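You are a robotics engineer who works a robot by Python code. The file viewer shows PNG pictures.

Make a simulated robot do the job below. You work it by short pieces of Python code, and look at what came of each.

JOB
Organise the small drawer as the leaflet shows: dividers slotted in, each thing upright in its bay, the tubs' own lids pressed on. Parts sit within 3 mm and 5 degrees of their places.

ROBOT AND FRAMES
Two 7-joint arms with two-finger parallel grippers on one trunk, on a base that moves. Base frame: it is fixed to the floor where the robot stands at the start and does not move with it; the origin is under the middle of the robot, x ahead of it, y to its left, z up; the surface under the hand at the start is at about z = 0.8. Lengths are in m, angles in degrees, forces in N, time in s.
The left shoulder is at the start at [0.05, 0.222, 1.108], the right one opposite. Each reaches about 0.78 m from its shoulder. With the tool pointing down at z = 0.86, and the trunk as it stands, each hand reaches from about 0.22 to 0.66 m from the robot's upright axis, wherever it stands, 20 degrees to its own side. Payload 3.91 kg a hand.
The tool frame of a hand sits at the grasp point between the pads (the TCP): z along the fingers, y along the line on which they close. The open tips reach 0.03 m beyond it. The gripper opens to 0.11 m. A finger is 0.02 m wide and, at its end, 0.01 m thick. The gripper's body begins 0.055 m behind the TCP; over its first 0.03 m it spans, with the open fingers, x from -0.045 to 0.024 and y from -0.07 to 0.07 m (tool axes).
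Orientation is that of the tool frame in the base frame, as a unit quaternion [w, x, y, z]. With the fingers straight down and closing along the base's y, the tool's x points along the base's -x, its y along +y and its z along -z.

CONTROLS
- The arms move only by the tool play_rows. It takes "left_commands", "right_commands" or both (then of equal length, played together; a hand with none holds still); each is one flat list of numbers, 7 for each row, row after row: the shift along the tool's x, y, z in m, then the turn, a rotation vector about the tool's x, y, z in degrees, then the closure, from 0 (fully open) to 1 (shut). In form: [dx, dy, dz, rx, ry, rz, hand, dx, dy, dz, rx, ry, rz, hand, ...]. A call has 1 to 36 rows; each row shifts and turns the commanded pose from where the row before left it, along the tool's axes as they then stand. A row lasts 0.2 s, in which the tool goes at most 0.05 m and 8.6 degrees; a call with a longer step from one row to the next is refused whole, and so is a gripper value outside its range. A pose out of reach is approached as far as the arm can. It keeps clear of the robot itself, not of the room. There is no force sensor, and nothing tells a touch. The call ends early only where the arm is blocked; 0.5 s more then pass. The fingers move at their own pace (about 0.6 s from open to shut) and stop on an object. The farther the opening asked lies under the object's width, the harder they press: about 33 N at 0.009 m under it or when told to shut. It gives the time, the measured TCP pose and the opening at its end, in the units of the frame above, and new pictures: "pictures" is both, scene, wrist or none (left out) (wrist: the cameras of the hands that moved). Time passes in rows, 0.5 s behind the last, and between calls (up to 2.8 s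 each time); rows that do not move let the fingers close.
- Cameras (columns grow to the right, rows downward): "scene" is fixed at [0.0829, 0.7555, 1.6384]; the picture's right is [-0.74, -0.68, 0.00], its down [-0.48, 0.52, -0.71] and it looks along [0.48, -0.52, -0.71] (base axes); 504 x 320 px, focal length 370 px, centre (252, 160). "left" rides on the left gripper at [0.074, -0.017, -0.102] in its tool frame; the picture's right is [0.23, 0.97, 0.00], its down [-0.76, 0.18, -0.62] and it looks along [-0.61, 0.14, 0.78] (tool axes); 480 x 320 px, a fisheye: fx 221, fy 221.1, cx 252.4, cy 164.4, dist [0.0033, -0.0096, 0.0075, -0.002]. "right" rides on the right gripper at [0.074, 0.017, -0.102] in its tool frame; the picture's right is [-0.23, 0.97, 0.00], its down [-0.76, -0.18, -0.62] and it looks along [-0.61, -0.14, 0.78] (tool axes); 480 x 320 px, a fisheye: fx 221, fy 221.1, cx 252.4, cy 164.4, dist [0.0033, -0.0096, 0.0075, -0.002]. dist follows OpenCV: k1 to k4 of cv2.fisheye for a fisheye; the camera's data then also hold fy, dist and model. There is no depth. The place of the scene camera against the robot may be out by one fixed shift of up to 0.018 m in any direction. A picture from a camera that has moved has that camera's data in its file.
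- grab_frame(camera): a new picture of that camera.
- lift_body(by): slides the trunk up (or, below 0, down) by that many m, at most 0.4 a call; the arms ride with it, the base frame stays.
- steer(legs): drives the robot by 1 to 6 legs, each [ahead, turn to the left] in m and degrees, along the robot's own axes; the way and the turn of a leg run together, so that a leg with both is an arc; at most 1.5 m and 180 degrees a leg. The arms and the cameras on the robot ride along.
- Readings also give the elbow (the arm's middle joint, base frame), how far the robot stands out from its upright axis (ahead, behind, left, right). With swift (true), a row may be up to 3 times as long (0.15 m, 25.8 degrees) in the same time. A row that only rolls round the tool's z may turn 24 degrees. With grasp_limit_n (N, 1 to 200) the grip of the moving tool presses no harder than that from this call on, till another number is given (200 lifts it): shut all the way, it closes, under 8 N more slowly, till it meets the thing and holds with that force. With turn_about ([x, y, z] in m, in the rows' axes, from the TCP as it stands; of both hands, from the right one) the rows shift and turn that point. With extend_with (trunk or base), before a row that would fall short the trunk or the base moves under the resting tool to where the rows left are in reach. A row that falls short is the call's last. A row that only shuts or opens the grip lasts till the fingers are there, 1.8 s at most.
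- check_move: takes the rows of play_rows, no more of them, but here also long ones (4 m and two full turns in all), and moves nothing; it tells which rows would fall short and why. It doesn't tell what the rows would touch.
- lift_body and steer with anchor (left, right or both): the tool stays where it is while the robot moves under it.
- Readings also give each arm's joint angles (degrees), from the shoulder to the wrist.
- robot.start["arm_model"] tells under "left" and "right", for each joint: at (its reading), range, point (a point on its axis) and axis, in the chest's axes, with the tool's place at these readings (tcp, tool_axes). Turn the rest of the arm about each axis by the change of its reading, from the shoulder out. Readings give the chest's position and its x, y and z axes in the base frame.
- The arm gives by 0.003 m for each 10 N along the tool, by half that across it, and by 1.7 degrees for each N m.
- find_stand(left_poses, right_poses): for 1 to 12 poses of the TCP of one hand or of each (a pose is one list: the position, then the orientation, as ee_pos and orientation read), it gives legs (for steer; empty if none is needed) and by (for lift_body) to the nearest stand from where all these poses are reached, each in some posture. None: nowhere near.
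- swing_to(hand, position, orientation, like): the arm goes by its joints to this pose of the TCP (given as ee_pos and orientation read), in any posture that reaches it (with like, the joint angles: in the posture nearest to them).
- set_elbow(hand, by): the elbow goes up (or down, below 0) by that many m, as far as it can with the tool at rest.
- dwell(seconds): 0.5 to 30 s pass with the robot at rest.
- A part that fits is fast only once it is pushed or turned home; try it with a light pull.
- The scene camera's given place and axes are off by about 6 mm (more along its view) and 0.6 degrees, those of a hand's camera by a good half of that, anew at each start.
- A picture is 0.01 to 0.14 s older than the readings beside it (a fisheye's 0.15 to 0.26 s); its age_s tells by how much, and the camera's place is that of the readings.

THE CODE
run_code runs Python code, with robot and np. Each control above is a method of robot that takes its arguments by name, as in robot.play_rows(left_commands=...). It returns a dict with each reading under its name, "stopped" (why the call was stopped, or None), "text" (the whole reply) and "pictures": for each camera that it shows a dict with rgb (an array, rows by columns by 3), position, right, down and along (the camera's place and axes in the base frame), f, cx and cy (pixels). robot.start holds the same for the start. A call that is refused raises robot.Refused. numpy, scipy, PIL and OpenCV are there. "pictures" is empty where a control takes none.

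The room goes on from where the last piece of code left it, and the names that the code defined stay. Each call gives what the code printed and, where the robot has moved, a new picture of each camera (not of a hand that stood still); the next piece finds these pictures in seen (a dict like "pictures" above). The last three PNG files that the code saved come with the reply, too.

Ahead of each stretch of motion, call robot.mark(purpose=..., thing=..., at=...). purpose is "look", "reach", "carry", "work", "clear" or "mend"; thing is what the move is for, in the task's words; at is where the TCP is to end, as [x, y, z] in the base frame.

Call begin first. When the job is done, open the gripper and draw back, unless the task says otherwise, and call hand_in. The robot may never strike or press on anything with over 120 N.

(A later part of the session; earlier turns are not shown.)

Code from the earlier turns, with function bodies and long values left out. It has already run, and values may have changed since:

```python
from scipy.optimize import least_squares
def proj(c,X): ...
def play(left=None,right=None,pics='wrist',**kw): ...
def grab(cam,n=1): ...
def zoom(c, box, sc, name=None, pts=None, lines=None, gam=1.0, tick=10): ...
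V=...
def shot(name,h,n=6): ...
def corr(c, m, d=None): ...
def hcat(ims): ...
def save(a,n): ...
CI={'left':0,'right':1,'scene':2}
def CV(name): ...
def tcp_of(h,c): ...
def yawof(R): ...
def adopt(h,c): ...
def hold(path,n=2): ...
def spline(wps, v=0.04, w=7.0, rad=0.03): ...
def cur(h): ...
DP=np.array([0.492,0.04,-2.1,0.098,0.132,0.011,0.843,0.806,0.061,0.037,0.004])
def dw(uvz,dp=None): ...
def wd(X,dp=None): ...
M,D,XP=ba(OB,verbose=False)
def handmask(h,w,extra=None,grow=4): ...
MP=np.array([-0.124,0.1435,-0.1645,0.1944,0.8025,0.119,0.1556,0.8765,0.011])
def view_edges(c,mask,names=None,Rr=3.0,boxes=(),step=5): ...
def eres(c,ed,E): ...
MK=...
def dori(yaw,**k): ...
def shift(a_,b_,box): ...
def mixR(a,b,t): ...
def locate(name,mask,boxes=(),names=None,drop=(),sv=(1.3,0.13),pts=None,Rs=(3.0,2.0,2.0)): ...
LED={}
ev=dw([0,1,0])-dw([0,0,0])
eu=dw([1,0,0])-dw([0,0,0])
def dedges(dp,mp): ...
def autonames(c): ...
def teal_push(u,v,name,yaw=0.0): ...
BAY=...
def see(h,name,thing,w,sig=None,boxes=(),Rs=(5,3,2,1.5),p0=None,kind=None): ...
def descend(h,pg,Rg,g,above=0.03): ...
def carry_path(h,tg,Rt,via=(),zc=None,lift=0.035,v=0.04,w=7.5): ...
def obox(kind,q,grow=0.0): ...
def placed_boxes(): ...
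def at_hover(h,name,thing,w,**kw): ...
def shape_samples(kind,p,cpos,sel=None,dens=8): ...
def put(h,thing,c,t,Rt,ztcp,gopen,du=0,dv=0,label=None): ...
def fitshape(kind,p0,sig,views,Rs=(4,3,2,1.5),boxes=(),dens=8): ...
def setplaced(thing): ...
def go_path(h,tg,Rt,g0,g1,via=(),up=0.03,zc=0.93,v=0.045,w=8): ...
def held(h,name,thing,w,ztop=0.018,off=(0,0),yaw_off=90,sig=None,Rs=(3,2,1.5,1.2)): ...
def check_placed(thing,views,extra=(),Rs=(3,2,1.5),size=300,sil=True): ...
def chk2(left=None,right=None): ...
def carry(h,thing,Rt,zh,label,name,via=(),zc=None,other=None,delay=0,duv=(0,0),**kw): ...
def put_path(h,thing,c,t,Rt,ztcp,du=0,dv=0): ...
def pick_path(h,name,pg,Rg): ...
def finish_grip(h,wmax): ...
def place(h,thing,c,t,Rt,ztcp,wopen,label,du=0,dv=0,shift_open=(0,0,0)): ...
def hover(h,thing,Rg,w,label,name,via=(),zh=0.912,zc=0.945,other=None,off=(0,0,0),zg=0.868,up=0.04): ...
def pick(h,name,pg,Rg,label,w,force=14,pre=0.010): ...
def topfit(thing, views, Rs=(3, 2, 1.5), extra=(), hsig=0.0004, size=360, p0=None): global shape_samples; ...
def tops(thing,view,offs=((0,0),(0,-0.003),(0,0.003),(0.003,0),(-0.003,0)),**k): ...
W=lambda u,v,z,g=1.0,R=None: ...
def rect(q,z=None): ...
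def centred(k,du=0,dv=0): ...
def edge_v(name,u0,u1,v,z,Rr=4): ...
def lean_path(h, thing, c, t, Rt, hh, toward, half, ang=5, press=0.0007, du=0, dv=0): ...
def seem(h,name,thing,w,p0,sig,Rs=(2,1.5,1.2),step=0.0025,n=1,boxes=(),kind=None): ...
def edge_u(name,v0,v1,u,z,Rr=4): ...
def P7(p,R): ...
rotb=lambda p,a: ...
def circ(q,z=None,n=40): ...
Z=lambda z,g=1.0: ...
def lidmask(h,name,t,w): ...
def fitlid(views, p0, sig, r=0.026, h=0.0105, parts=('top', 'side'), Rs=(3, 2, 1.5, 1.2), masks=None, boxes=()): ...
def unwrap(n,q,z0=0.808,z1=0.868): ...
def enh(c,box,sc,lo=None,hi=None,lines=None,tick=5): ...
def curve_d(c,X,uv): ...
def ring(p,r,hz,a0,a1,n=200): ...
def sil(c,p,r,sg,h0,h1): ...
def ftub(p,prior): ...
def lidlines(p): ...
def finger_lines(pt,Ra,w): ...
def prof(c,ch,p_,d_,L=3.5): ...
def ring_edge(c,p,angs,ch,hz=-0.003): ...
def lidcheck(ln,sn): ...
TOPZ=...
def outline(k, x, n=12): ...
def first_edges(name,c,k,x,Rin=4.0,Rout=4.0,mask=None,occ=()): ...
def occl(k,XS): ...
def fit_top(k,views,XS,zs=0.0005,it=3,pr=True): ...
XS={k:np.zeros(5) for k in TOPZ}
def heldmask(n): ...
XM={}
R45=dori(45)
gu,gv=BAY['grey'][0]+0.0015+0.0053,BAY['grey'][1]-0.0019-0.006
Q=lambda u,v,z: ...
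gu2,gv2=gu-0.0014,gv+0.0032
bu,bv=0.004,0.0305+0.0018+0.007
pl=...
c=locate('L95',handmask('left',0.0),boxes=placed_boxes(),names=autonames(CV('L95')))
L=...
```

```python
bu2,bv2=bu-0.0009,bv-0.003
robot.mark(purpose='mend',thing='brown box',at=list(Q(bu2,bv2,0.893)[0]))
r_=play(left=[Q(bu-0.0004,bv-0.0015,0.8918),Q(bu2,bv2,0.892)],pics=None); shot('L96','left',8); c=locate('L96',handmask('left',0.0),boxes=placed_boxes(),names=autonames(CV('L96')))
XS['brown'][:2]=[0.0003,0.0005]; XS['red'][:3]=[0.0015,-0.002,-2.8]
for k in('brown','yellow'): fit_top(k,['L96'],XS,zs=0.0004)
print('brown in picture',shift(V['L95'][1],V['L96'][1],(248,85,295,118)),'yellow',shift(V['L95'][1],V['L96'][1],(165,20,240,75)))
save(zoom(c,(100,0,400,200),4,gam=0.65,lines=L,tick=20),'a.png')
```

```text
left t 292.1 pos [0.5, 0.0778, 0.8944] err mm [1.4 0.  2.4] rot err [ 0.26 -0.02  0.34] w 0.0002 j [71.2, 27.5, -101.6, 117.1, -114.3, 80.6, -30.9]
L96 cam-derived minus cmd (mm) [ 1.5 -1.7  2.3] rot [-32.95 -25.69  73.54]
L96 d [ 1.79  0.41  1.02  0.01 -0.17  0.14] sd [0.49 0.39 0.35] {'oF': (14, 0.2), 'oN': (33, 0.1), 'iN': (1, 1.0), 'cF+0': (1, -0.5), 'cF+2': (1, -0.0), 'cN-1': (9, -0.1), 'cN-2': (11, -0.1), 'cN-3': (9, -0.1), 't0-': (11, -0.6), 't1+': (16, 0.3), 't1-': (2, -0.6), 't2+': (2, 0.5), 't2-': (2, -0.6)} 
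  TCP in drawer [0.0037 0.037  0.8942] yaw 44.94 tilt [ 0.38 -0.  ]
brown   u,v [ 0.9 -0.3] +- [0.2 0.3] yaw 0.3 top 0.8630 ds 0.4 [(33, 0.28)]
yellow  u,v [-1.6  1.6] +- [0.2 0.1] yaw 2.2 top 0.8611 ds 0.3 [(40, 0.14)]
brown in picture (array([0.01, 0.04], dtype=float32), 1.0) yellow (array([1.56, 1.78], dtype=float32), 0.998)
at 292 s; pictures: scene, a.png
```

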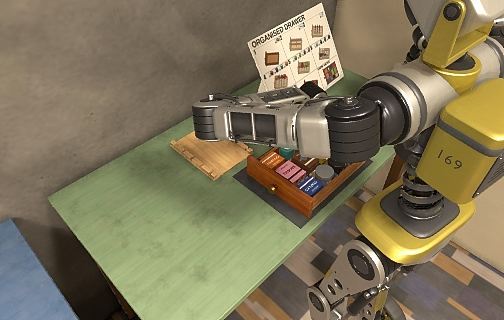

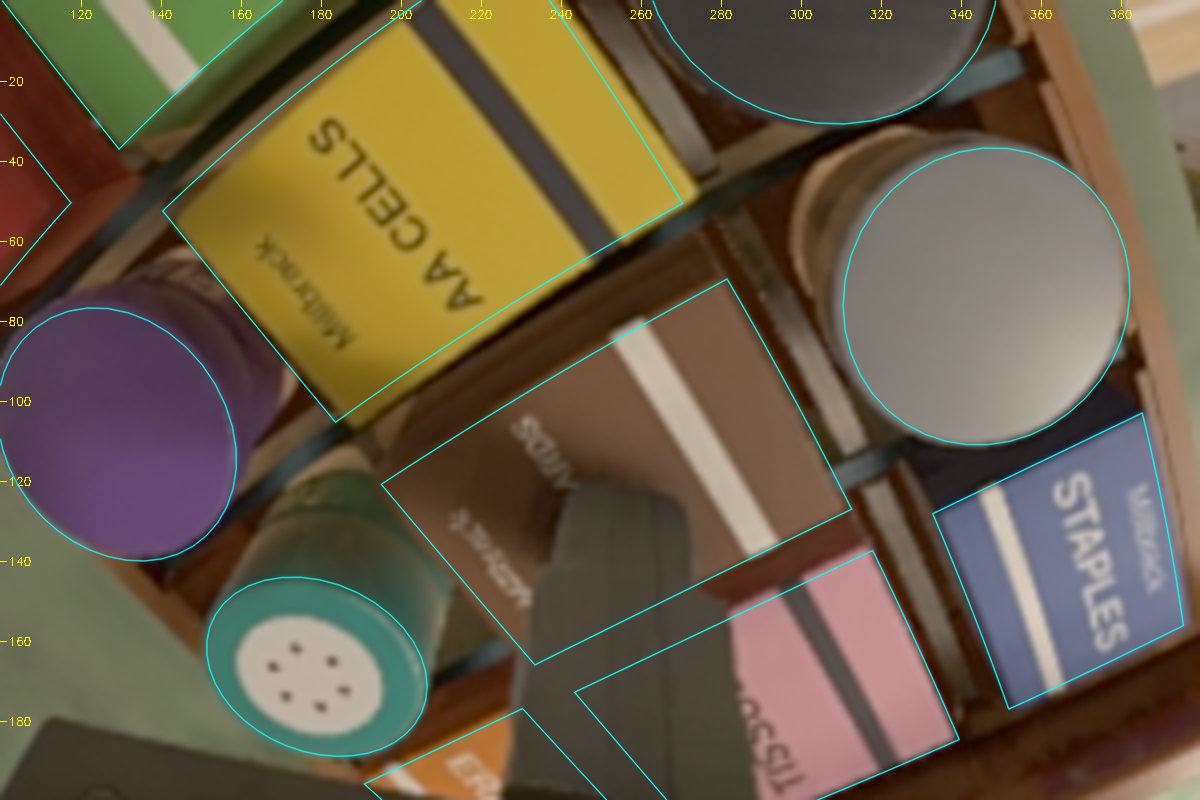

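```python
Q=lambda u,v,z,y=45:(dw([u,v,z]),dori(y),1.0)
yu,yv=-0.005,-0.0305+0.0023+0.006
pl=[Q(bu2+0.0002,bv2+0.0007,0.8955),Q(bu2,bv2-0.004,0.902),Q(0.0,0.008,0.904),Q(yu,yv+0.003,0.901),Q(yu,yv,0.895),Q(yu,yv,0.8915),Q(yu,yv,0.8898)]
robot.mark(purpose='mend',thing='yellow box',at=list(pl[-1][0]))
r_=play(left=pl,pics=None); shot('L97','left',8); c=locate('L97',handmask('left',0.0),boxes=placed_boxes(),names=autonames(CV('L97')))
for k in('yellow','red','green','purple','black'):
    try: fit_top(k,['L97'],XS,zs=0.0004)
    except Exception as e: print(k,'--')
yu2,yv2=yu+0.002,yv-0.0033
r_=play(left=[Q(yu+0.001,yv-0.0016,0.8898,43.8),Q(yu2,yv2,0.89,42.5)],pics=None); shot('L98','left',8); c=locate('L98',handmask('left',0.0),boxes=placed_boxes(),names=autonames(CV('L98')))
XS['yellow'][:3]=[0,0,0.5]
for k in('yellow','red','green','purple','black'):
    try: fit_top(k,['L98'],XS,zs=0.0004)
    except Exception as e: print(k,'--')
save(zoom(c,(60,0,440,215),3.3,gam=0.65,lines=L,pts=np.vstack([o[:,1:3] for o in LED['L98'].values()]),tick=20),'a.png')
```

```text
left t 293.5 pos [0.4892, 0.0179, 0.8926] err mm [ 1.  -1.7  2.8] rot err [ 0.26 -0.02  0.34] w 0.0002 j [70.1, 15.5, -100.2, 108.5, -113.3, 82.3, -28.0]
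L97 cam-derived minus cmd (mm) [-0.1 -2.3  2.9] rot [-32.83 -25.76  73.37]
L97 d [ 1.68  1.32 -0.92  0.02 -0.12  0.23] sd [0.47 0.41 0.36] {'oF': (4, -0.1), 'oN': (42, 0.5), 'oR': (27, 0.2), 'iN': (2, -1.0), 'cN+0': (11, 0.2), 'cN+1': (10, -0.1), 'cN+2': (6, -0.4), 'cN+3': (6, -0.2), 't0+': (32, 0.2), 't0-': (18, -1.1), 't1+': (1, 0.6), 't1-': (2, -0.9), 't2+': (1, 0.9), 't2-': (1, -1.1)} 
  TCP in drawer [-0.0061 -0.0227  0.8946] yaw 45.03 tilt [ 0.3  -0.04]
yellow  u,v [-1.5  3.4] +- [0.2 0.3] yaw 2.8 top 0.8611 ds 0.4 [(32, 0.08)]
red     u,v [ 1.6 -2.1] +- [0.4 0.2] yaw -3.0 top 0.8590 ds 0.1 [(43, 0.15)]
green   u,v [-0.4  1.4] +- [0.2 0.1] yaw 0.0 top 0.8596 ds 0.4 [(32, 0.12)]
purple  u,v [-1.  -0.3] +- [0.4 0.3] yaw -0.0 top 0.8631 ds 0.3 [(28, 0.18)]
black   u,v [1.  0.8] +- [0.2 0.2] yaw -0.0 top 0.8630 ds -0.2 [(48, 0.26)]
left t 294.2 pos [0.4885, 0.0156, 0.8924] err mm [-1.5 -0.7  2.4] rot err [ 0.4  -0.1   0.48] w 0.0002 j [70.4, 15.1, -100.4, 107.8, -112.9, 82.1, -30.4]
L98 cam-derived minus cmd (mm) [ 0.5 -1.2  2.4] rot [-32.82 -25.69  73.38]
L98 d [-0.51  1.18  2.01 -0.03  0.42 -0.14] sd [0.7  0.46 0.4 ] {'oF': (4, -1.0), 'oN': (5, -1.3), 'oR': (28, -0.0), 'iN': (2, -0.8), 'cN+2': (5, 0.9), 'cN+3': (5, 1.3), 't0+': (31, -0.2), 't0-': (18, -0.5), 't1+': (2, 0.8), 't1-': (2, 0.1), 't2-': (1, -0.5)} 
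  TCP in drawer [-0.0019 -0.0239  0.892 ] yaw 43.17 tilt [0.44 0.13]
yellow  u,v [1.9 2. ] +- [0.2 0.3] yaw 1.5 top 0.8611 ds 0.2 [(31, 0.08)]
red     u,v [ 3.3 -2.9] +- [0.4 0.2] yaw -3.5 top 0.8590 ds -0.2 [(45, 0.17)]
green   u,v [2.  1.2] +- [0.2 0.1] yaw -0.5 top 0.8596 ds 0.2 [(35, 0.19)]
purple  u,v [ 1.7 -1.4] +- [0.5 0.3] yaw 0.0 top 0.8631 ds 0.2 [(24, 0.14)]
black   u,v [4.2 1. ] +- [0.2 0.2] yaw -0.0 top 0.8630 ds -0.1 [(46, 0.26)]
at 294 s; pictures: scene, left, a.png
```

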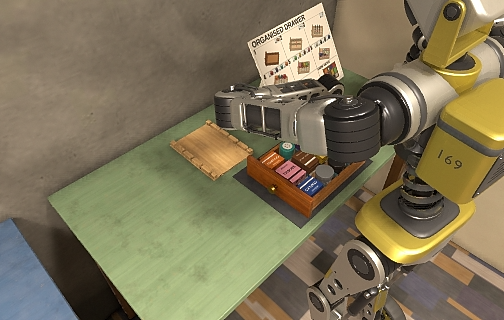

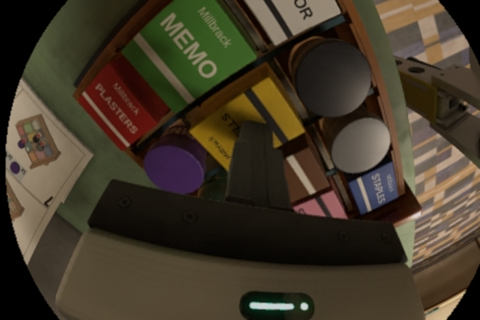

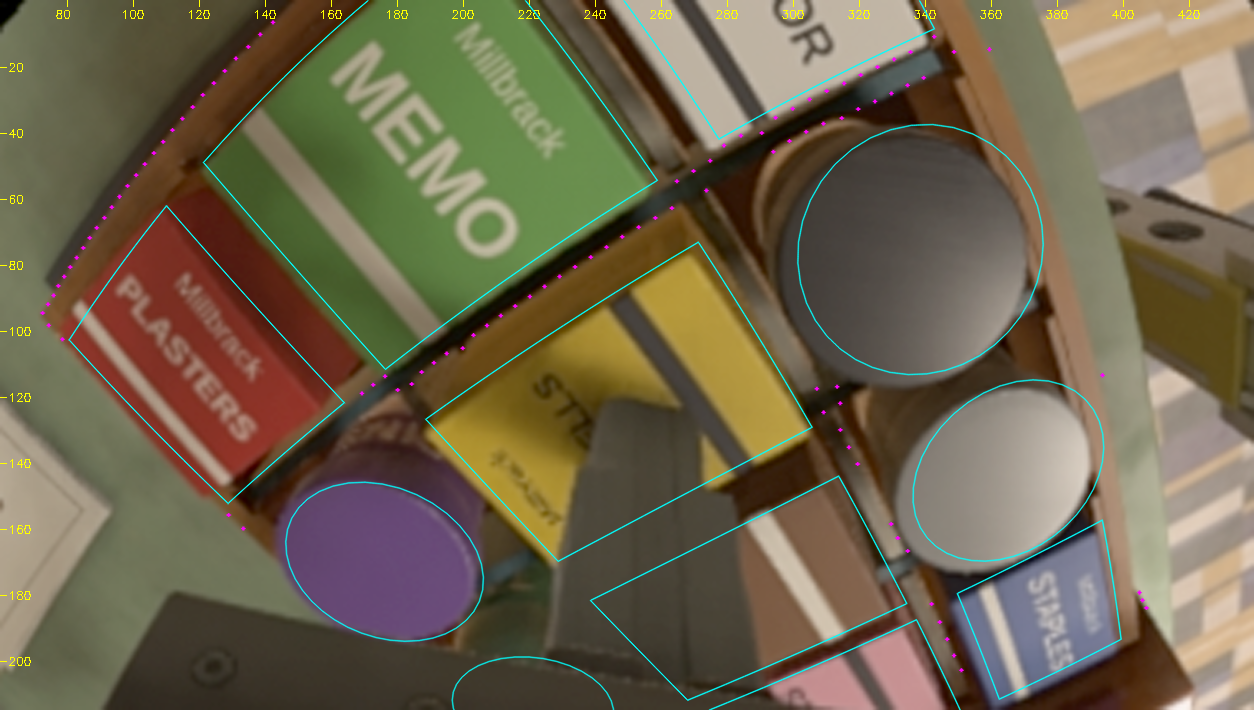

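```python
def locate2(name,items,d0=None,useedges=True):
    h,c0=V[name]; d=np.array(D[name] if d0 is None else d0,float); E=dedges(DP,MP); sv_=np.array([2.0]*3+[0.15]*3)
    for it,Rr in enumerate((5,4,3,3)):
        c=corr(c0,M[CI[h]],d); ob={k:first_edges(name,c,k,XS[k],Rr,Rr,MK[name],occl(k,XS)) for k in items}; ob={k:o for k,o in ob.items() if len(o[0])>3}
        ed={k:o for k,o in view_edges(c,MK[name],autonames(c),1.5,placed_boxes()).items() if k[0]!='g'} if (useedges and it>=2) else {}
        ks=list(ob); XX={k:outline(k,XS[k])[0] for k in ks}
        def f(x):
            c=corr(c0,M[CI[h]],x[:6]); o=[x[:6]/sv_,x[6:]]
            for j,k in enumerate(ks):
                i,e=ob[k]; sh=(x[6+2*j]*eu+x[7+2*j]*ev)*0.0004; o.append(((proj(c,XX[k][i]+sh)-e[:,:2])*e[:,2:]).sum(1)/0.8)
            n0=6+2*len(ks); o+=[(e-x[n0+i]*0.4)/0.8 for i,e in enumerate(eres(c,ed,E).values())]
            return np.concatenate(o)
        r_=least_squares(f,np.r_[d,np.zeros(2*len(ks)+len(ed))],loss='soft_l1',f_scale=1.5); d=r_.x[:6]
    D[name]=d; c=CV(name); p,R=tcp_of(h,c); print(name,'d',d.round(2),'TCP',wd(p).round(4),'yaw %.1f'%(yawof(R)-DP[2])); return c
XS['grey'][:]=[0.0003,-0.0003,0,0,0.0003]; XS['brown'][:2]=[0.0008,0.0003]; XS['purple'][:]=[-0.0006,-0.0002,0,0,0.0003]; XS['black'][:]=[0.0008,0.0003,0,0,0.0003]; XS['red'][:3]=[0.0015,-0.002,-2.9]; XS['green'][:3]=[-0.0004,0.0011,0.3]
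ref=['green','black','grey','purple','red','white','blue']
for n in('L97','L98'):
    locate2(n,ref,d0=D['L97']); XS['yellow'][:3]=[-0.001,0.002,2]; fit_top('yellow',[n],XS,zs=0.0004)
```

```text
L97 d [ 1.47  0.98 -0.26  0.1  -0.06  0.15] TCP [-0.0061 -0.0227  0.8938] yaw 45.1
yellow  u,v [-1.7  3. ] +- [0.2 0.3] yaw 2.8 top 0.8611 ds 0.2 [(32, 0.06)]
L98 d [ 2.65 -0.    1.23  0.08  0.39 -0.79] TCP [-0.0053 -0.0235  0.8917] yaw 43.7
yellow  u,v [-1.4  2.1] +- [0.2 0.3] yaw 2.0 top 0.8611 ds 0.2 [(31, 0.07)]
at 294 s; pictures: none, as the robot has not moved
```

```python
yu3,yv3=yu2+0.0009,yv2-0.0016
robot.mark(purpose='mend',thing='yellow box',at=list(Q(yu3,yv3,0.891)[0]))
r_=play(left=[Q(yu3,yv3,0.8905,41.3)],pics=None); shot('L99','left',8); MK['L99']=handmask('left',0.0)
best=None
c=locate('L99',MK['L99'],boxes=placed_boxes(),names=autonames(CV('L99')),Rs=(4.5,3,2,2))
c=locate2('L99',ref); XS['yellow'][:3]=[0,0,1]; fit_top('yellow',['L99'],XS,zs=0.0004)
print('yellow in picture',shift(V['L98'][1],V['L99'][1],(243,82,290,118)))
save(zoom(c,(60,0,440,215),3.3,gam=0.65,lines=L,tick=20),'a.png')
```

```text
left t 294.9 pos [0.4909, 0.0124, 0.8924] err mm [ 0.  -2.2  1.9] rot err [0.5  0.3  0.48] w 0.0002 j [70.6, 14.6, -100.4, 107.1, -112.4, 82.0, -32.0]
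L99 cam-derived minus cmd (mm) [-0.4 -2.   2.7] rot [-33.12 -25.59  73.43]
L99 d [ 1.38 -0.24  1.06  0.    0.04 -0.22] sd [0.42 0.4  0.36] {'oF': (4, 0.0), 'oN': (43, 0.9), 'oR': (29, 0.1), 'iN': (2, -0.5), 'cN+0': (12, 0.5), 'cN+1': (11, -0.2), 'cN+2': (8, -0.4), 'cN+3': (6, -0.1), 't0+': (33, 0.0), 't0-': (17, -0.7), 't1+': (1, 0.9), 't1-': (2, -1.3), 't2+': (1, 1.1), 't2-': (1, -0.5)} 
  TCP in drawer [-0.0038 -0.0267  0.8928] yaw 41.80 tilt [ 0.48 -0.02]
L99 d [ 1.32 -0.42  1.98  0.16  0.03 -0.36] TCP [-0.0037 -0.0266  0.8917] yaw 41.9
yellow  u,v [-0.  -0.9] +- [0.2 0.3] yaw 0.6 top 0.8611 ds 0.2 [(31, 0.06)]
yellow in picture (array([0.17, 0.22], dtype=float32), 0.99)
at 295 s; pictures: scene, a.png
```

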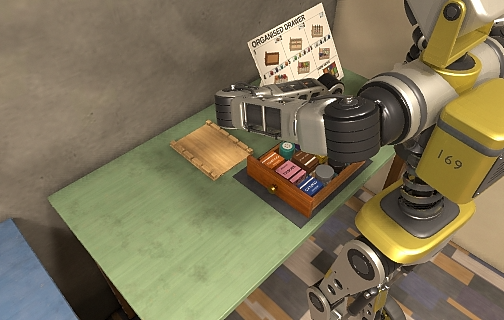

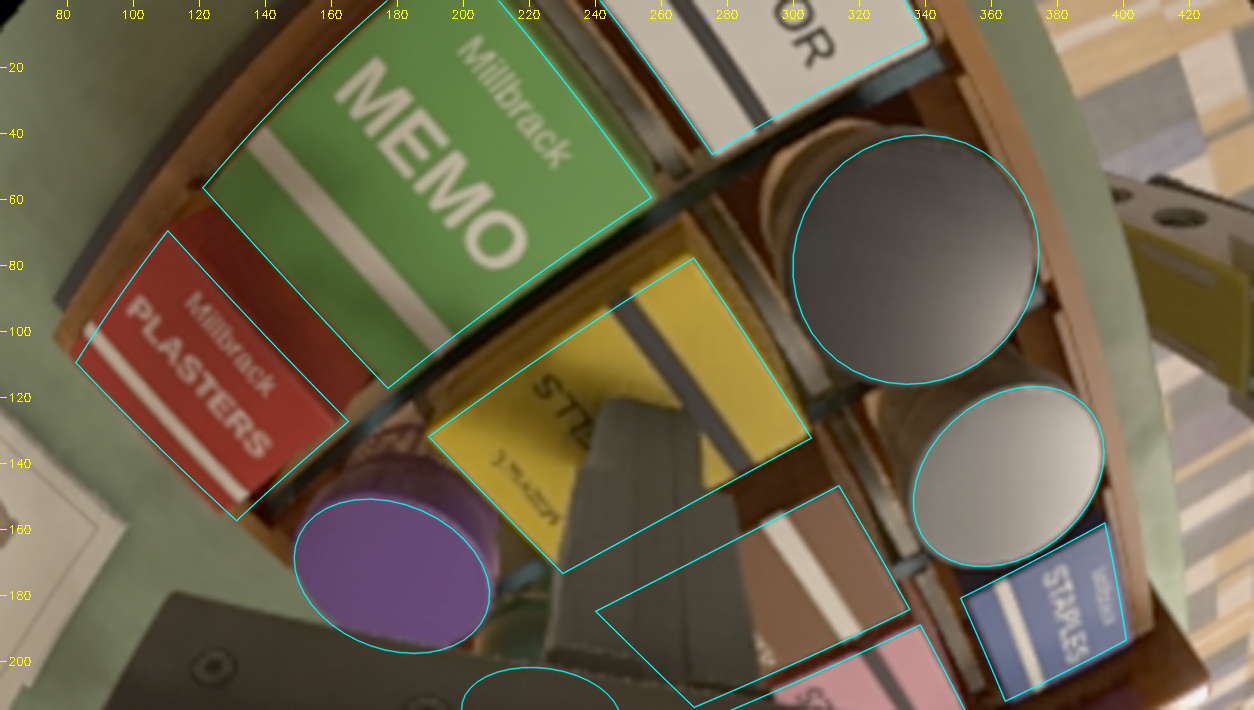

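```python
ru,rv=0.0714+0.0015+0.003,-0.098-0.002-0.005
pl=[Q(yu3-0.0005,yv3+0.0012,0.894,41.3),Q(yu3+0.003,yv3-0.003,0.902,41.3),Q(0.03,-0.06,0.905,41.3),Q(ru-0.01,rv+0.01,0.902,41.3),Q(ru,rv,0.894,41.3),Q(ru,rv,0.89,41.3),Q(ru,rv,0.8882,41.3)]
print(chk2(left=pl))
robot.mark(purpose='mend',thing='red box',at=list(pl[-1][0]))
r_=play(left=pl,pics=None); shot('L100','left',8); c=locate('L100',handmask('left',0.0),boxes=placed_boxes(),names=autonames(CV('L100')),Rs=(4,3,2,2))
for k in('red','green','yellow','purple','white'):
    try: fit_top(k,['L100'],XS,zs=0.0004)
    except Exception as e: print(k,'--')
save(zoom(c,(100,0,480,215),3.3,gam=0.65,lines=L,pts=np.vstack([o[:,1:3] for o in LED['L100'].values()]),tick=20),'a.png')
```

```text
every row is in reach
Traceback (most recent call last):
  File "code188", line 6, in <module>
    r_=play(left=pl,pics=None); shot('L100','left',8); c=locate('L100',handmask('left',0.0),boxes=placed_boxes(),names=autonames(CV('L100')),Rs=(4,3,2,2))
  File "code5", line 14, in play
    res=robot.play_rows(**a,**kw)
Refused: row 4 steps farther than a row can; nothing moved
at 295 s; pictures: scene
```

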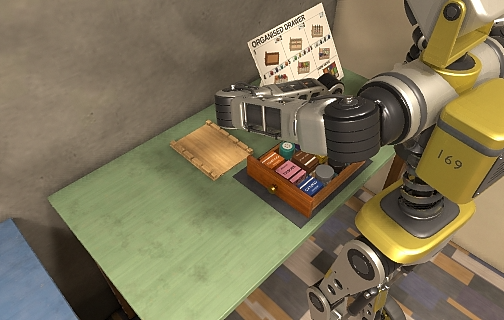

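```python
pl=[Q(yu3-0.0005,yv3+0.0012,0.894,41.3),Q(yu3+0.003,yv3-0.003,0.902,41.3),Q(0.022,-0.05,0.905,41.3),Q(0.05,-0.078,0.905,41.3),Q(ru-0.005,rv+0.005,0.901,41.3),Q(ru,rv,0.894,41.3),Q(ru,rv,0.89,41.3),Q(ru,rv,0.8882,41.3)]
robot.mark(purpose='mend',thing='red box',at=list(pl[-1][0]))
r_=play(left=pl,pics=None); shot('L100','left',8); c=locate('L100',handmask('left',0.0),boxes=placed_boxes(),names=autonames(CV('L100')),Rs=(4,3,2,2))
for k in('red','green','yellow','purple','white'):
    try: fit_top(k,['L100'],XS,zs=0.0004)
    except Exception as e: print(k,'--')
save(zoom(c,(100,0,480,215),3.3,gam=0.65,lines=L,pts=np.vstack([o[:,1:3] for o in LED['L100'].values()]),tick=20),'a.png')
```

```text
left t 296.7 pos [0.5662, -0.0659, 0.8908] err mm [0.5 0.4 2.6] rot err [ 0.15 -0.07  0.23] w 0.0002 j [71.8, 0.8, -96.7, 77.3, -106.5, 79.8, -48.9]
L100 cam-derived minus cmd (mm) [ 0.5 -1.1  2. ] rot [-32.66 -25.79  73.45]
L100 d [ 2.02 -1.03  0.54  0.01 -0.08  0.08] sd [0.55 0.51 0.62] {'oF': (6, 0.2), 'oN': (13, -0.0), 'cF+0': (10, -0.7), 'cF+2': (4, 0.3), 'cN-1': (2, 0.3), 'cN-2': (1, 0.9), 't0+': (3, -0.2), 't1+': (1, -0.1)} 
  TCP in drawer [ 0.0747 -0.105   0.8894] yaw 41.37 tilt [ 0.12 -0.12]
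red     u,v [ 0.6 -2.4] +- [0.3 0.3] yaw -3.2 top 0.8590 ds 0.0 [(25, 0.21)]
green   u,v [-1.1  0.7] +- [0.2 0.3] yaw 0.3 top 0.8595 ds 0.0 [(44, 0.09)]
yellow  u,v [-0.6 -1.5] +- [0.2 0.5] yaw 0.2 top 0.8610 ds 0.2 [(47, 0.06)]
purple  u,v [ 0.8 -1.3] +- [0.5 0.8] yaw -0.0 top 0.8630 ds 0.1 [(18, 0.83)]
white   u,v [-1.2  0.9] +- [0.4 0.3] yaw -0.6 top 0.8550 ds 0.2 [(35, 0.08)]
at 297 s; pictures: scene, left, a.png
```

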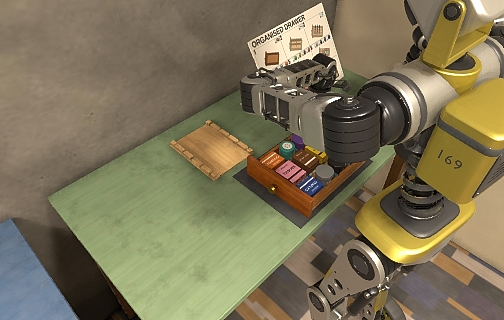

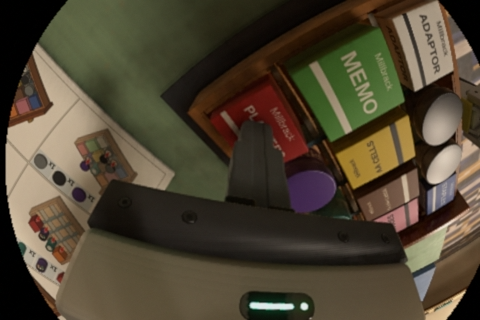

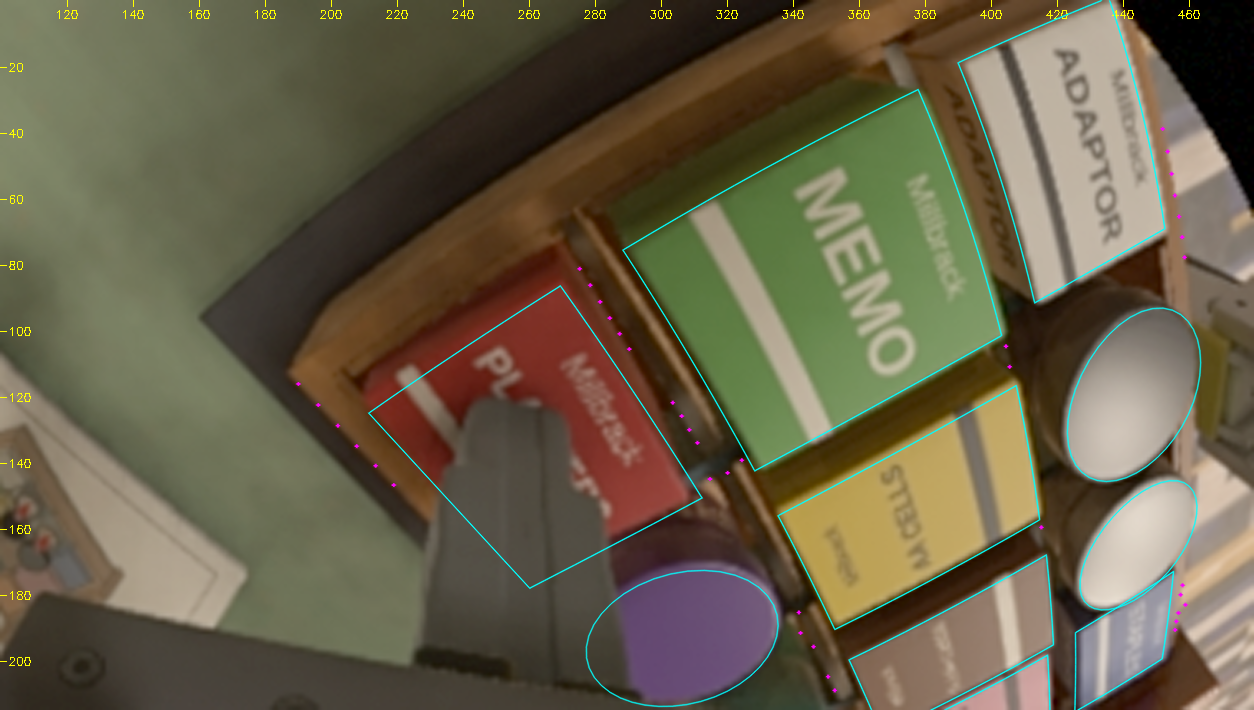

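```python
ru2,rv2=ru-0.0011,rv+0.0031
robot.mark(purpose='mend',thing='red box',at=list(Q(ru2,rv2,0.889)[0]))
r_=play(left=[Q(ru-0.0005,rv+0.0015,0.8884,43.0),Q(ru2,rv2,0.8886,44.7)],pics=None); shot('L101','left',8); c=locate('L101',handmask('left',0.0),boxes=placed_boxes(),names=autonames(CV('L101')),Rs=(4,3,2,2))
XS['red'][:3]=[0,-0.0005,-1]
for k in('red','green','yellow','white'):
    try: fit_top(k,['L101'],XS,zs=0.0004)
    except Exception as e: print(k,'--')
print('red in picture',shift(V['L100'][1],V['L101'][1],(268,103,297,143)))
save(zoom(c,(100,0,480,215),3.3,gam=0.65,lines=L,pts=np.vstack([o[:,1:3] for o in LED['L101'].values()]),tick=20),'a.png')
```

```text
left t 297.5 pos [0.5652, -0.0663, 0.8921] err mm [ 0.4 -3.1  3.5] rot err [-0.21 -0.08  0.02] w 0.0002 j [71.6, 1.5, -96.4, 78.2, -106.9, 79.6, -45.6]
L101 cam-derived minus cmd (mm) [ 1.1 -1.5  1.5] rot [-32.36 -25.88  73.77]
L101 d [ 1.03 -1.31  0.59 -0.02  0.03  0.04] sd [0.48 0.49 0.61] {'oF': (6, -0.1), 'oN': (14, 0.1), 'cF+0': (9, 0.3), 'cF+2': (4, 0.0), 'cN-1': (2, 0.3), 't0+': (3, -0.1), 't0-': (1, 0.4), 't1+': (1, 0.3), 't1-': (1, -1.1)} 
  TCP in drawer [ 0.0751 -0.1036  0.8888] yaw 44.53 tilt [-0.04 -0.09]
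red     u,v [ 1.  -1.5] +- [0.3 0.3] yaw -2.6 top 0.8590 ds -0.0 [(24, 0.16)]
green   u,v [-0.6  0.9] +- [0.2 0.3] yaw 0.7 top 0.8596 ds 0.1 [(46, 0.14)]
yellow  u,v [-0.7 -1. ] +- [0.2 0.5] yaw 0.6 top 0.8611 ds 0.4 [(47, 0.09)]
white   u,v [-0.9  0.8] +- [0.4 0.3] yaw 0.0 top 0.8550 ds 0.3 [(37, 0.17)]
red in picture (array([-0.14,  1.07], dtype=float32), 0.974)
at 298 s; pictures: scene, left, a.png
```

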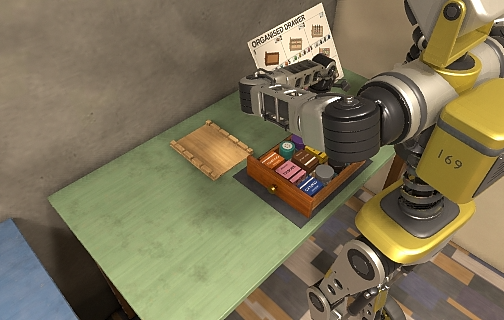

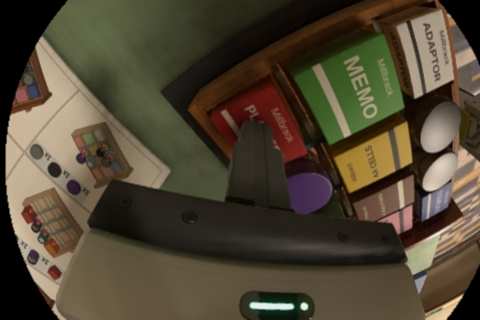

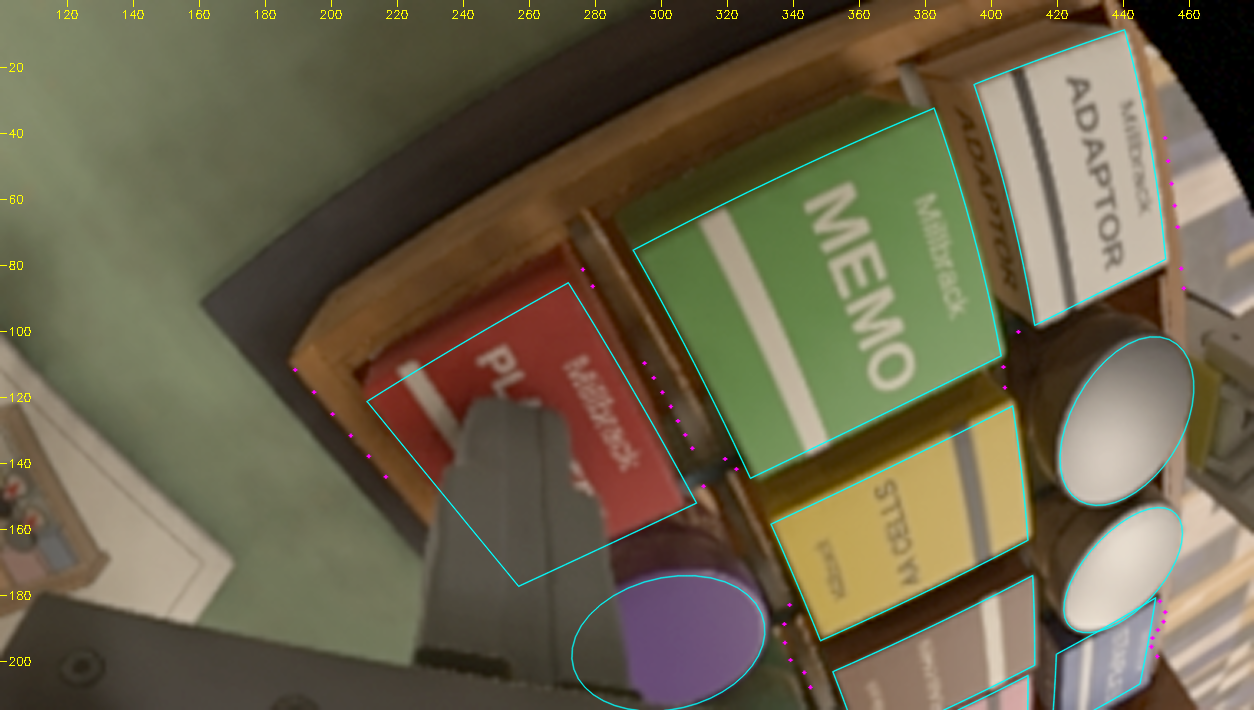

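```python
ru3,rv3=ru2-0.0011,rv2+0.0013
robot.mark(purpose='mend',thing='red box',at=list(Q(ru3,rv3,0.889)[0]))
r_=play(left=[Q(ru3,rv3,0.8888,47.5)],pics=None); shot('L102','left',8); c=locate('L102',handmask('left',0.0),boxes=placed_boxes(),names=autonames(CV('L102')),Rs=(4,3,2,2))
XS['red'][:3]=[0,-0.0005,-2]
for k in('red','green','yellow','white'):
    try: fit_top(k,['L102'],XS,zs=0.0004)
    except Exception as e: print(k,'--')
save(zoom(c,(100,0,480,215),3.3,gam=0.65,lines=L,pts=np.vstack([o[:,1:3] for o in LED['L102'].values()]),tick=20),'a.png')
```

```text
left t 298.0 pos [0.5659, -0.0635, 0.8914] err mm [ 2.2 -1.7  2.6] rot err [-0.15  0.06  0.05] w 0.0002 j [71.5, 1.6, -96.3, 78.4, -107.0, 79.9, -42.7]
L102 cam-derived minus cmd (mm) [ 2.  -2.4  2.4] rot [-32.36 -25.73  73.67]
L102 d [ 0.07 -0.93  0.01  0.06 -0.01  1.06] sd [0.57 0.58 0.68] {'oF': (6, -1.2), 'oN': (14, -0.2), 'cF+0': (7, 1.4), 'cF+2': (3, 1.8), 'cN-1': (1, -0.4), 'cN-2': (1, -1.0), 't0+': (4, 0.2), 't0-': (2, -0.6), 't1+': (1, 0.9), 't1-': (1, -0.4)} 
  TCP in drawer [ 0.0754 -0.1038  0.8904] yaw 46.64 tilt [0.18 0.57]
red     u,v [ 1.2 -1.2] +- [0.3 0.3] yaw -0.8 top 0.8590 ds 0.1 [(26, 0.14)]
green   u,v [-1.6 -0.6] +- [0.2 0.3] yaw 2.1 top 0.8597 ds 0.7 [(48, 0.16)]
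yellow  u,v [-0.  -0.9] +- [4.  0.5] yaw 1.2 top 0.8611 ds 0.8 [(24, 0.23)]
white   u,v [-2.9 -0.8] +- [0.5 0.5] yaw 2.0 top 0.8549 ds -0.1 [(28, 0.17)]
at 298 s; pictures: scene, a.png
```

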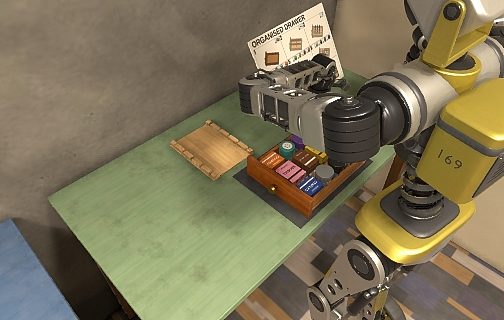

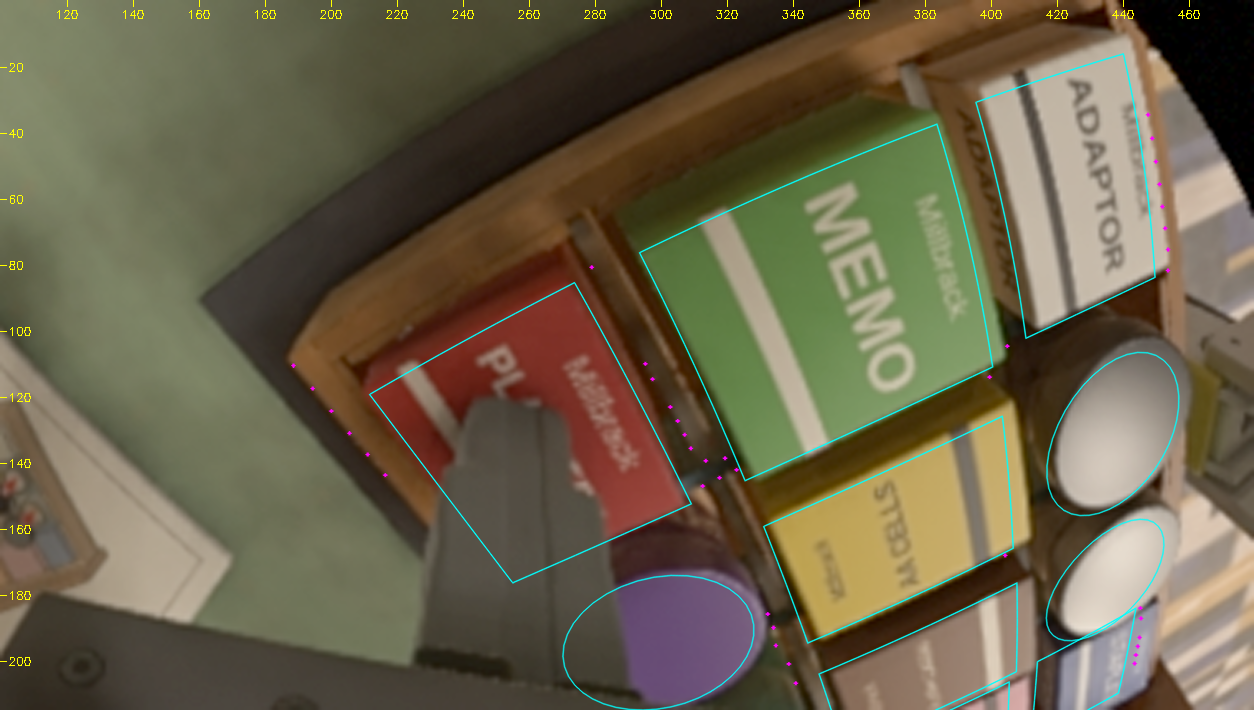

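```python
shot('L103','left',8); c=locate('L103',handmask('left',0.0),boxes=placed_boxes(),names=autonames(CV('L103')),Rs=(4,3,2,2))
print(shift(V['L102'][1],V['L103'][1],(310,60,400,140)))
for k in('red','green','yellow','white'):
    try: fit_top(k,['L103'],XS,zs=0.0004)
    except Exception as e: print(k,'--')
save(zoom(c,(100,0,480,215),3.3,gam=0.65,lines=L,pts=np.vstack([o[:,1:3] for o in LED['L103'].values()]),tick=20),'a.png')
```

```text
L103 cam-derived minus cmd (mm) [ 2.  -2.4  2.4] rot [-32.36 -25.73  73.67]
L103 d [ 2.31 -1.02 -0.42  0.08 -0.14  0.36] sd [0.66 0.55 0.65] {'oF': (6, 0.0), 'oN': (15, 0.2), 'cF+0': (9, -0.7), 'cF+2': (2, 3.3), 'cN-1': (1, 0.9), 'cN-2': (1, -0.1), 't0+': (4, -0.0), 't0-': (1, 0.1), 't1+': (1, 0.7), 't1-': (1, -0.8)} 
  TCP in drawer [ 0.0735 -0.1032  0.8907] yaw 47.10 tilt [-0.12  0.12]
(array([0., 0.], dtype=float32), 1.0)
red     u,v [-0.4 -0.6] +- [0.3 0.3] yaw -0.2 top 0.8590 ds 0.2 [(26, 0.18)]
green   u,v [-3.1 -1. ] +- [0.2 0.3] yaw 2.7 top 0.8597 ds 0.6 [(46, 0.11)]
yellow  u,v [-5.6 -2.1] +- [0.2 0.5] yaw 2.6 top 0.8612 ds 0.8 [(47, 0.12)]
white   u,v [3.  3.3] +- [0.5 0.5] yaw 1.1 top 0.8548 ds -0.5 [(22, 0.2)]
at 298 s; pictures: a.png
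```

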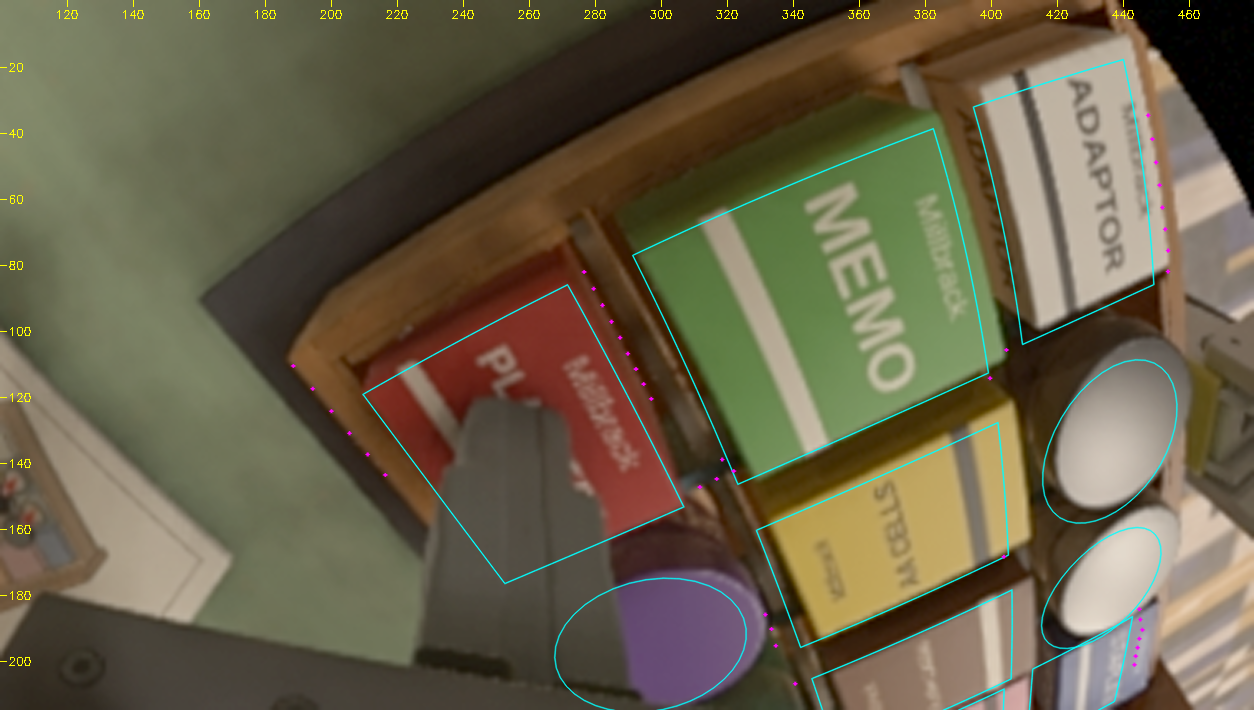

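```python
p,R,g=cur('left'); hv=dw([-0.025,-0.005,0.995]); RF=dori(8)
p1=[Q(ru3+0.0005,rv3-0.0007,0.893,47.5),Q(ru3,rv3,0.905,47.5)]
sp=spline([p1[-1],(dw([0.05,-0.08,0.945]),dori(36),1.0),(hv,RF,1.0)],v=0.04,w=7)
pl=p1+[(a,b,0.0) for a,b,_ in sp]
print(len(pl),chk2(left=pl))
robot.mark(purpose='clear',thing='red box',at=list(hv))
r_=play(left=hold(pl,2),pics=None); shot('L104','left',16); V['S104']=('scene',grab('scene',16))
c=locate('L104',handmask('left',0.11),boxes=placed_boxes(),names=autonames(CV('L104')),Rs=(3,2,1.5))
XS['yellow'][:3]=[-0.0005,-0.001,0.4]; XS['red'][:3]=[0,0,-1.5]
for k in TOPZ:
    try: fit_top(k,['L104'],XS,zs=0.0004)
    except Exception as e: print(k,'--')
save(hcat([zoom(c,(110,0,400,215),4.4,gam=0.65,lines=L,tick=20)]),'a.png'); save(zoom(c,(110,0,400,215),4.4,gam=0.65,pts=np.vstack([o[:,1:3] for o in LED['L104'].values()]),tick=20),'b.png')
```

```text
9 every row is in reach
left t 300.2 pos [0.469, 0.0363, 0.9961] err mm [ 0.1 -1.3  1.1] rot err [0.11 0.01 0.46] w 0.1098 j [82.2, 18.6, -93.2, 121.8, -99.2, 89.1, -57.7]
L104 cam-derived minus cmd (mm) [ 1.6 -1.6  0.1] rot [-32.54 -25.67  73.45]
L104 d [ 1.   -0.83 -0.16  0.07 -0.08  0.1 ] sd [0.64 0.66 0.52] {'oF': (13, 0.0), 'oN': (30, 0.3), 'oR': (21, 0.2), 'iN': (32, 0.0), 'cF+3': (1, 0.1), 'cN+0': (8, -0.3), 'cN+1': (7, 0.1), 'cN+2': (6, -0.3), 'cN+3': (5, -0.1), 't0+': (13, -0.2), 't0-': (28, 0.1), 't1+': (16, -0.4), 't1-': (2, 0.1), 't2+': (3, 0.4), 't2-': (2, -0.1)} 
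  TCP in drawer [-0.0245 -0.0058  0.9947] yaw 8.08 tilt [-0.02  0.03]
red     u,v [-0.   0.9] +- [4.  0.6] yaw 1.8 top 0.8590 ds 0.0 [(8, 0.15)]
green   u,v [-0.7  1.1] +- [0.3 0.2] yaw 0.2 top 0.8596 ds 0.2 [(39, 0.08)]
yellow  u,v [ 0.4 -2.2] +- [0.3 0.2] yaw 0.3 top 0.8610 ds 0.4 [(48, 0.04)]
brown   u,v [ 1.  -0.8] +- [0.3 0.3] yaw 0.1 top 0.8629 ds 0.0 [(44, 0.07)]
orange  u,v [0.6 0.2] +- [0.7 0.4] yaw 0.0 top 0.8545 ds 0.3 [(21, 0.07)]
pink    u,v [ 0.7 -0.6] +- [0.3 0.4] yaw -0.2 top 0.8575 ds 0.5 [(36, 0.06)]
white   u,v [-0.2  0.8] +- [0.3 0.2] yaw -0.2 top 0.8550 ds 0.2 [(34, 0.05)]
blue    u,v [-1.4  1. ] +- [0.2 0.3] yaw 0.4 top 0.8551 ds 0.2 [(39, 0.05)]
teal    u,v [0.3 1.2] +- [0.6 0.3] yaw 0.0 top 0.8664 ds 0.3 [(24, 0.23)]
purple  u,v [-0.9  0. ] +- [0.4 0.3] yaw 0.0 top 0.8631 ds 0.5 [(39, 0.24)]
black   u,v [0.6 0.4] +- [0.2 0.2] yaw 0.0 top 0.8631 ds 0.5 [(44, 0.26)]
grey    u,v [0.1 0.3] +- [0.2 0.2] yaw 0.0 top 0.8630 ds 0.4 [(47, 0.15)]
at 300 s; pictures: scene, left, a.png, b.png
```

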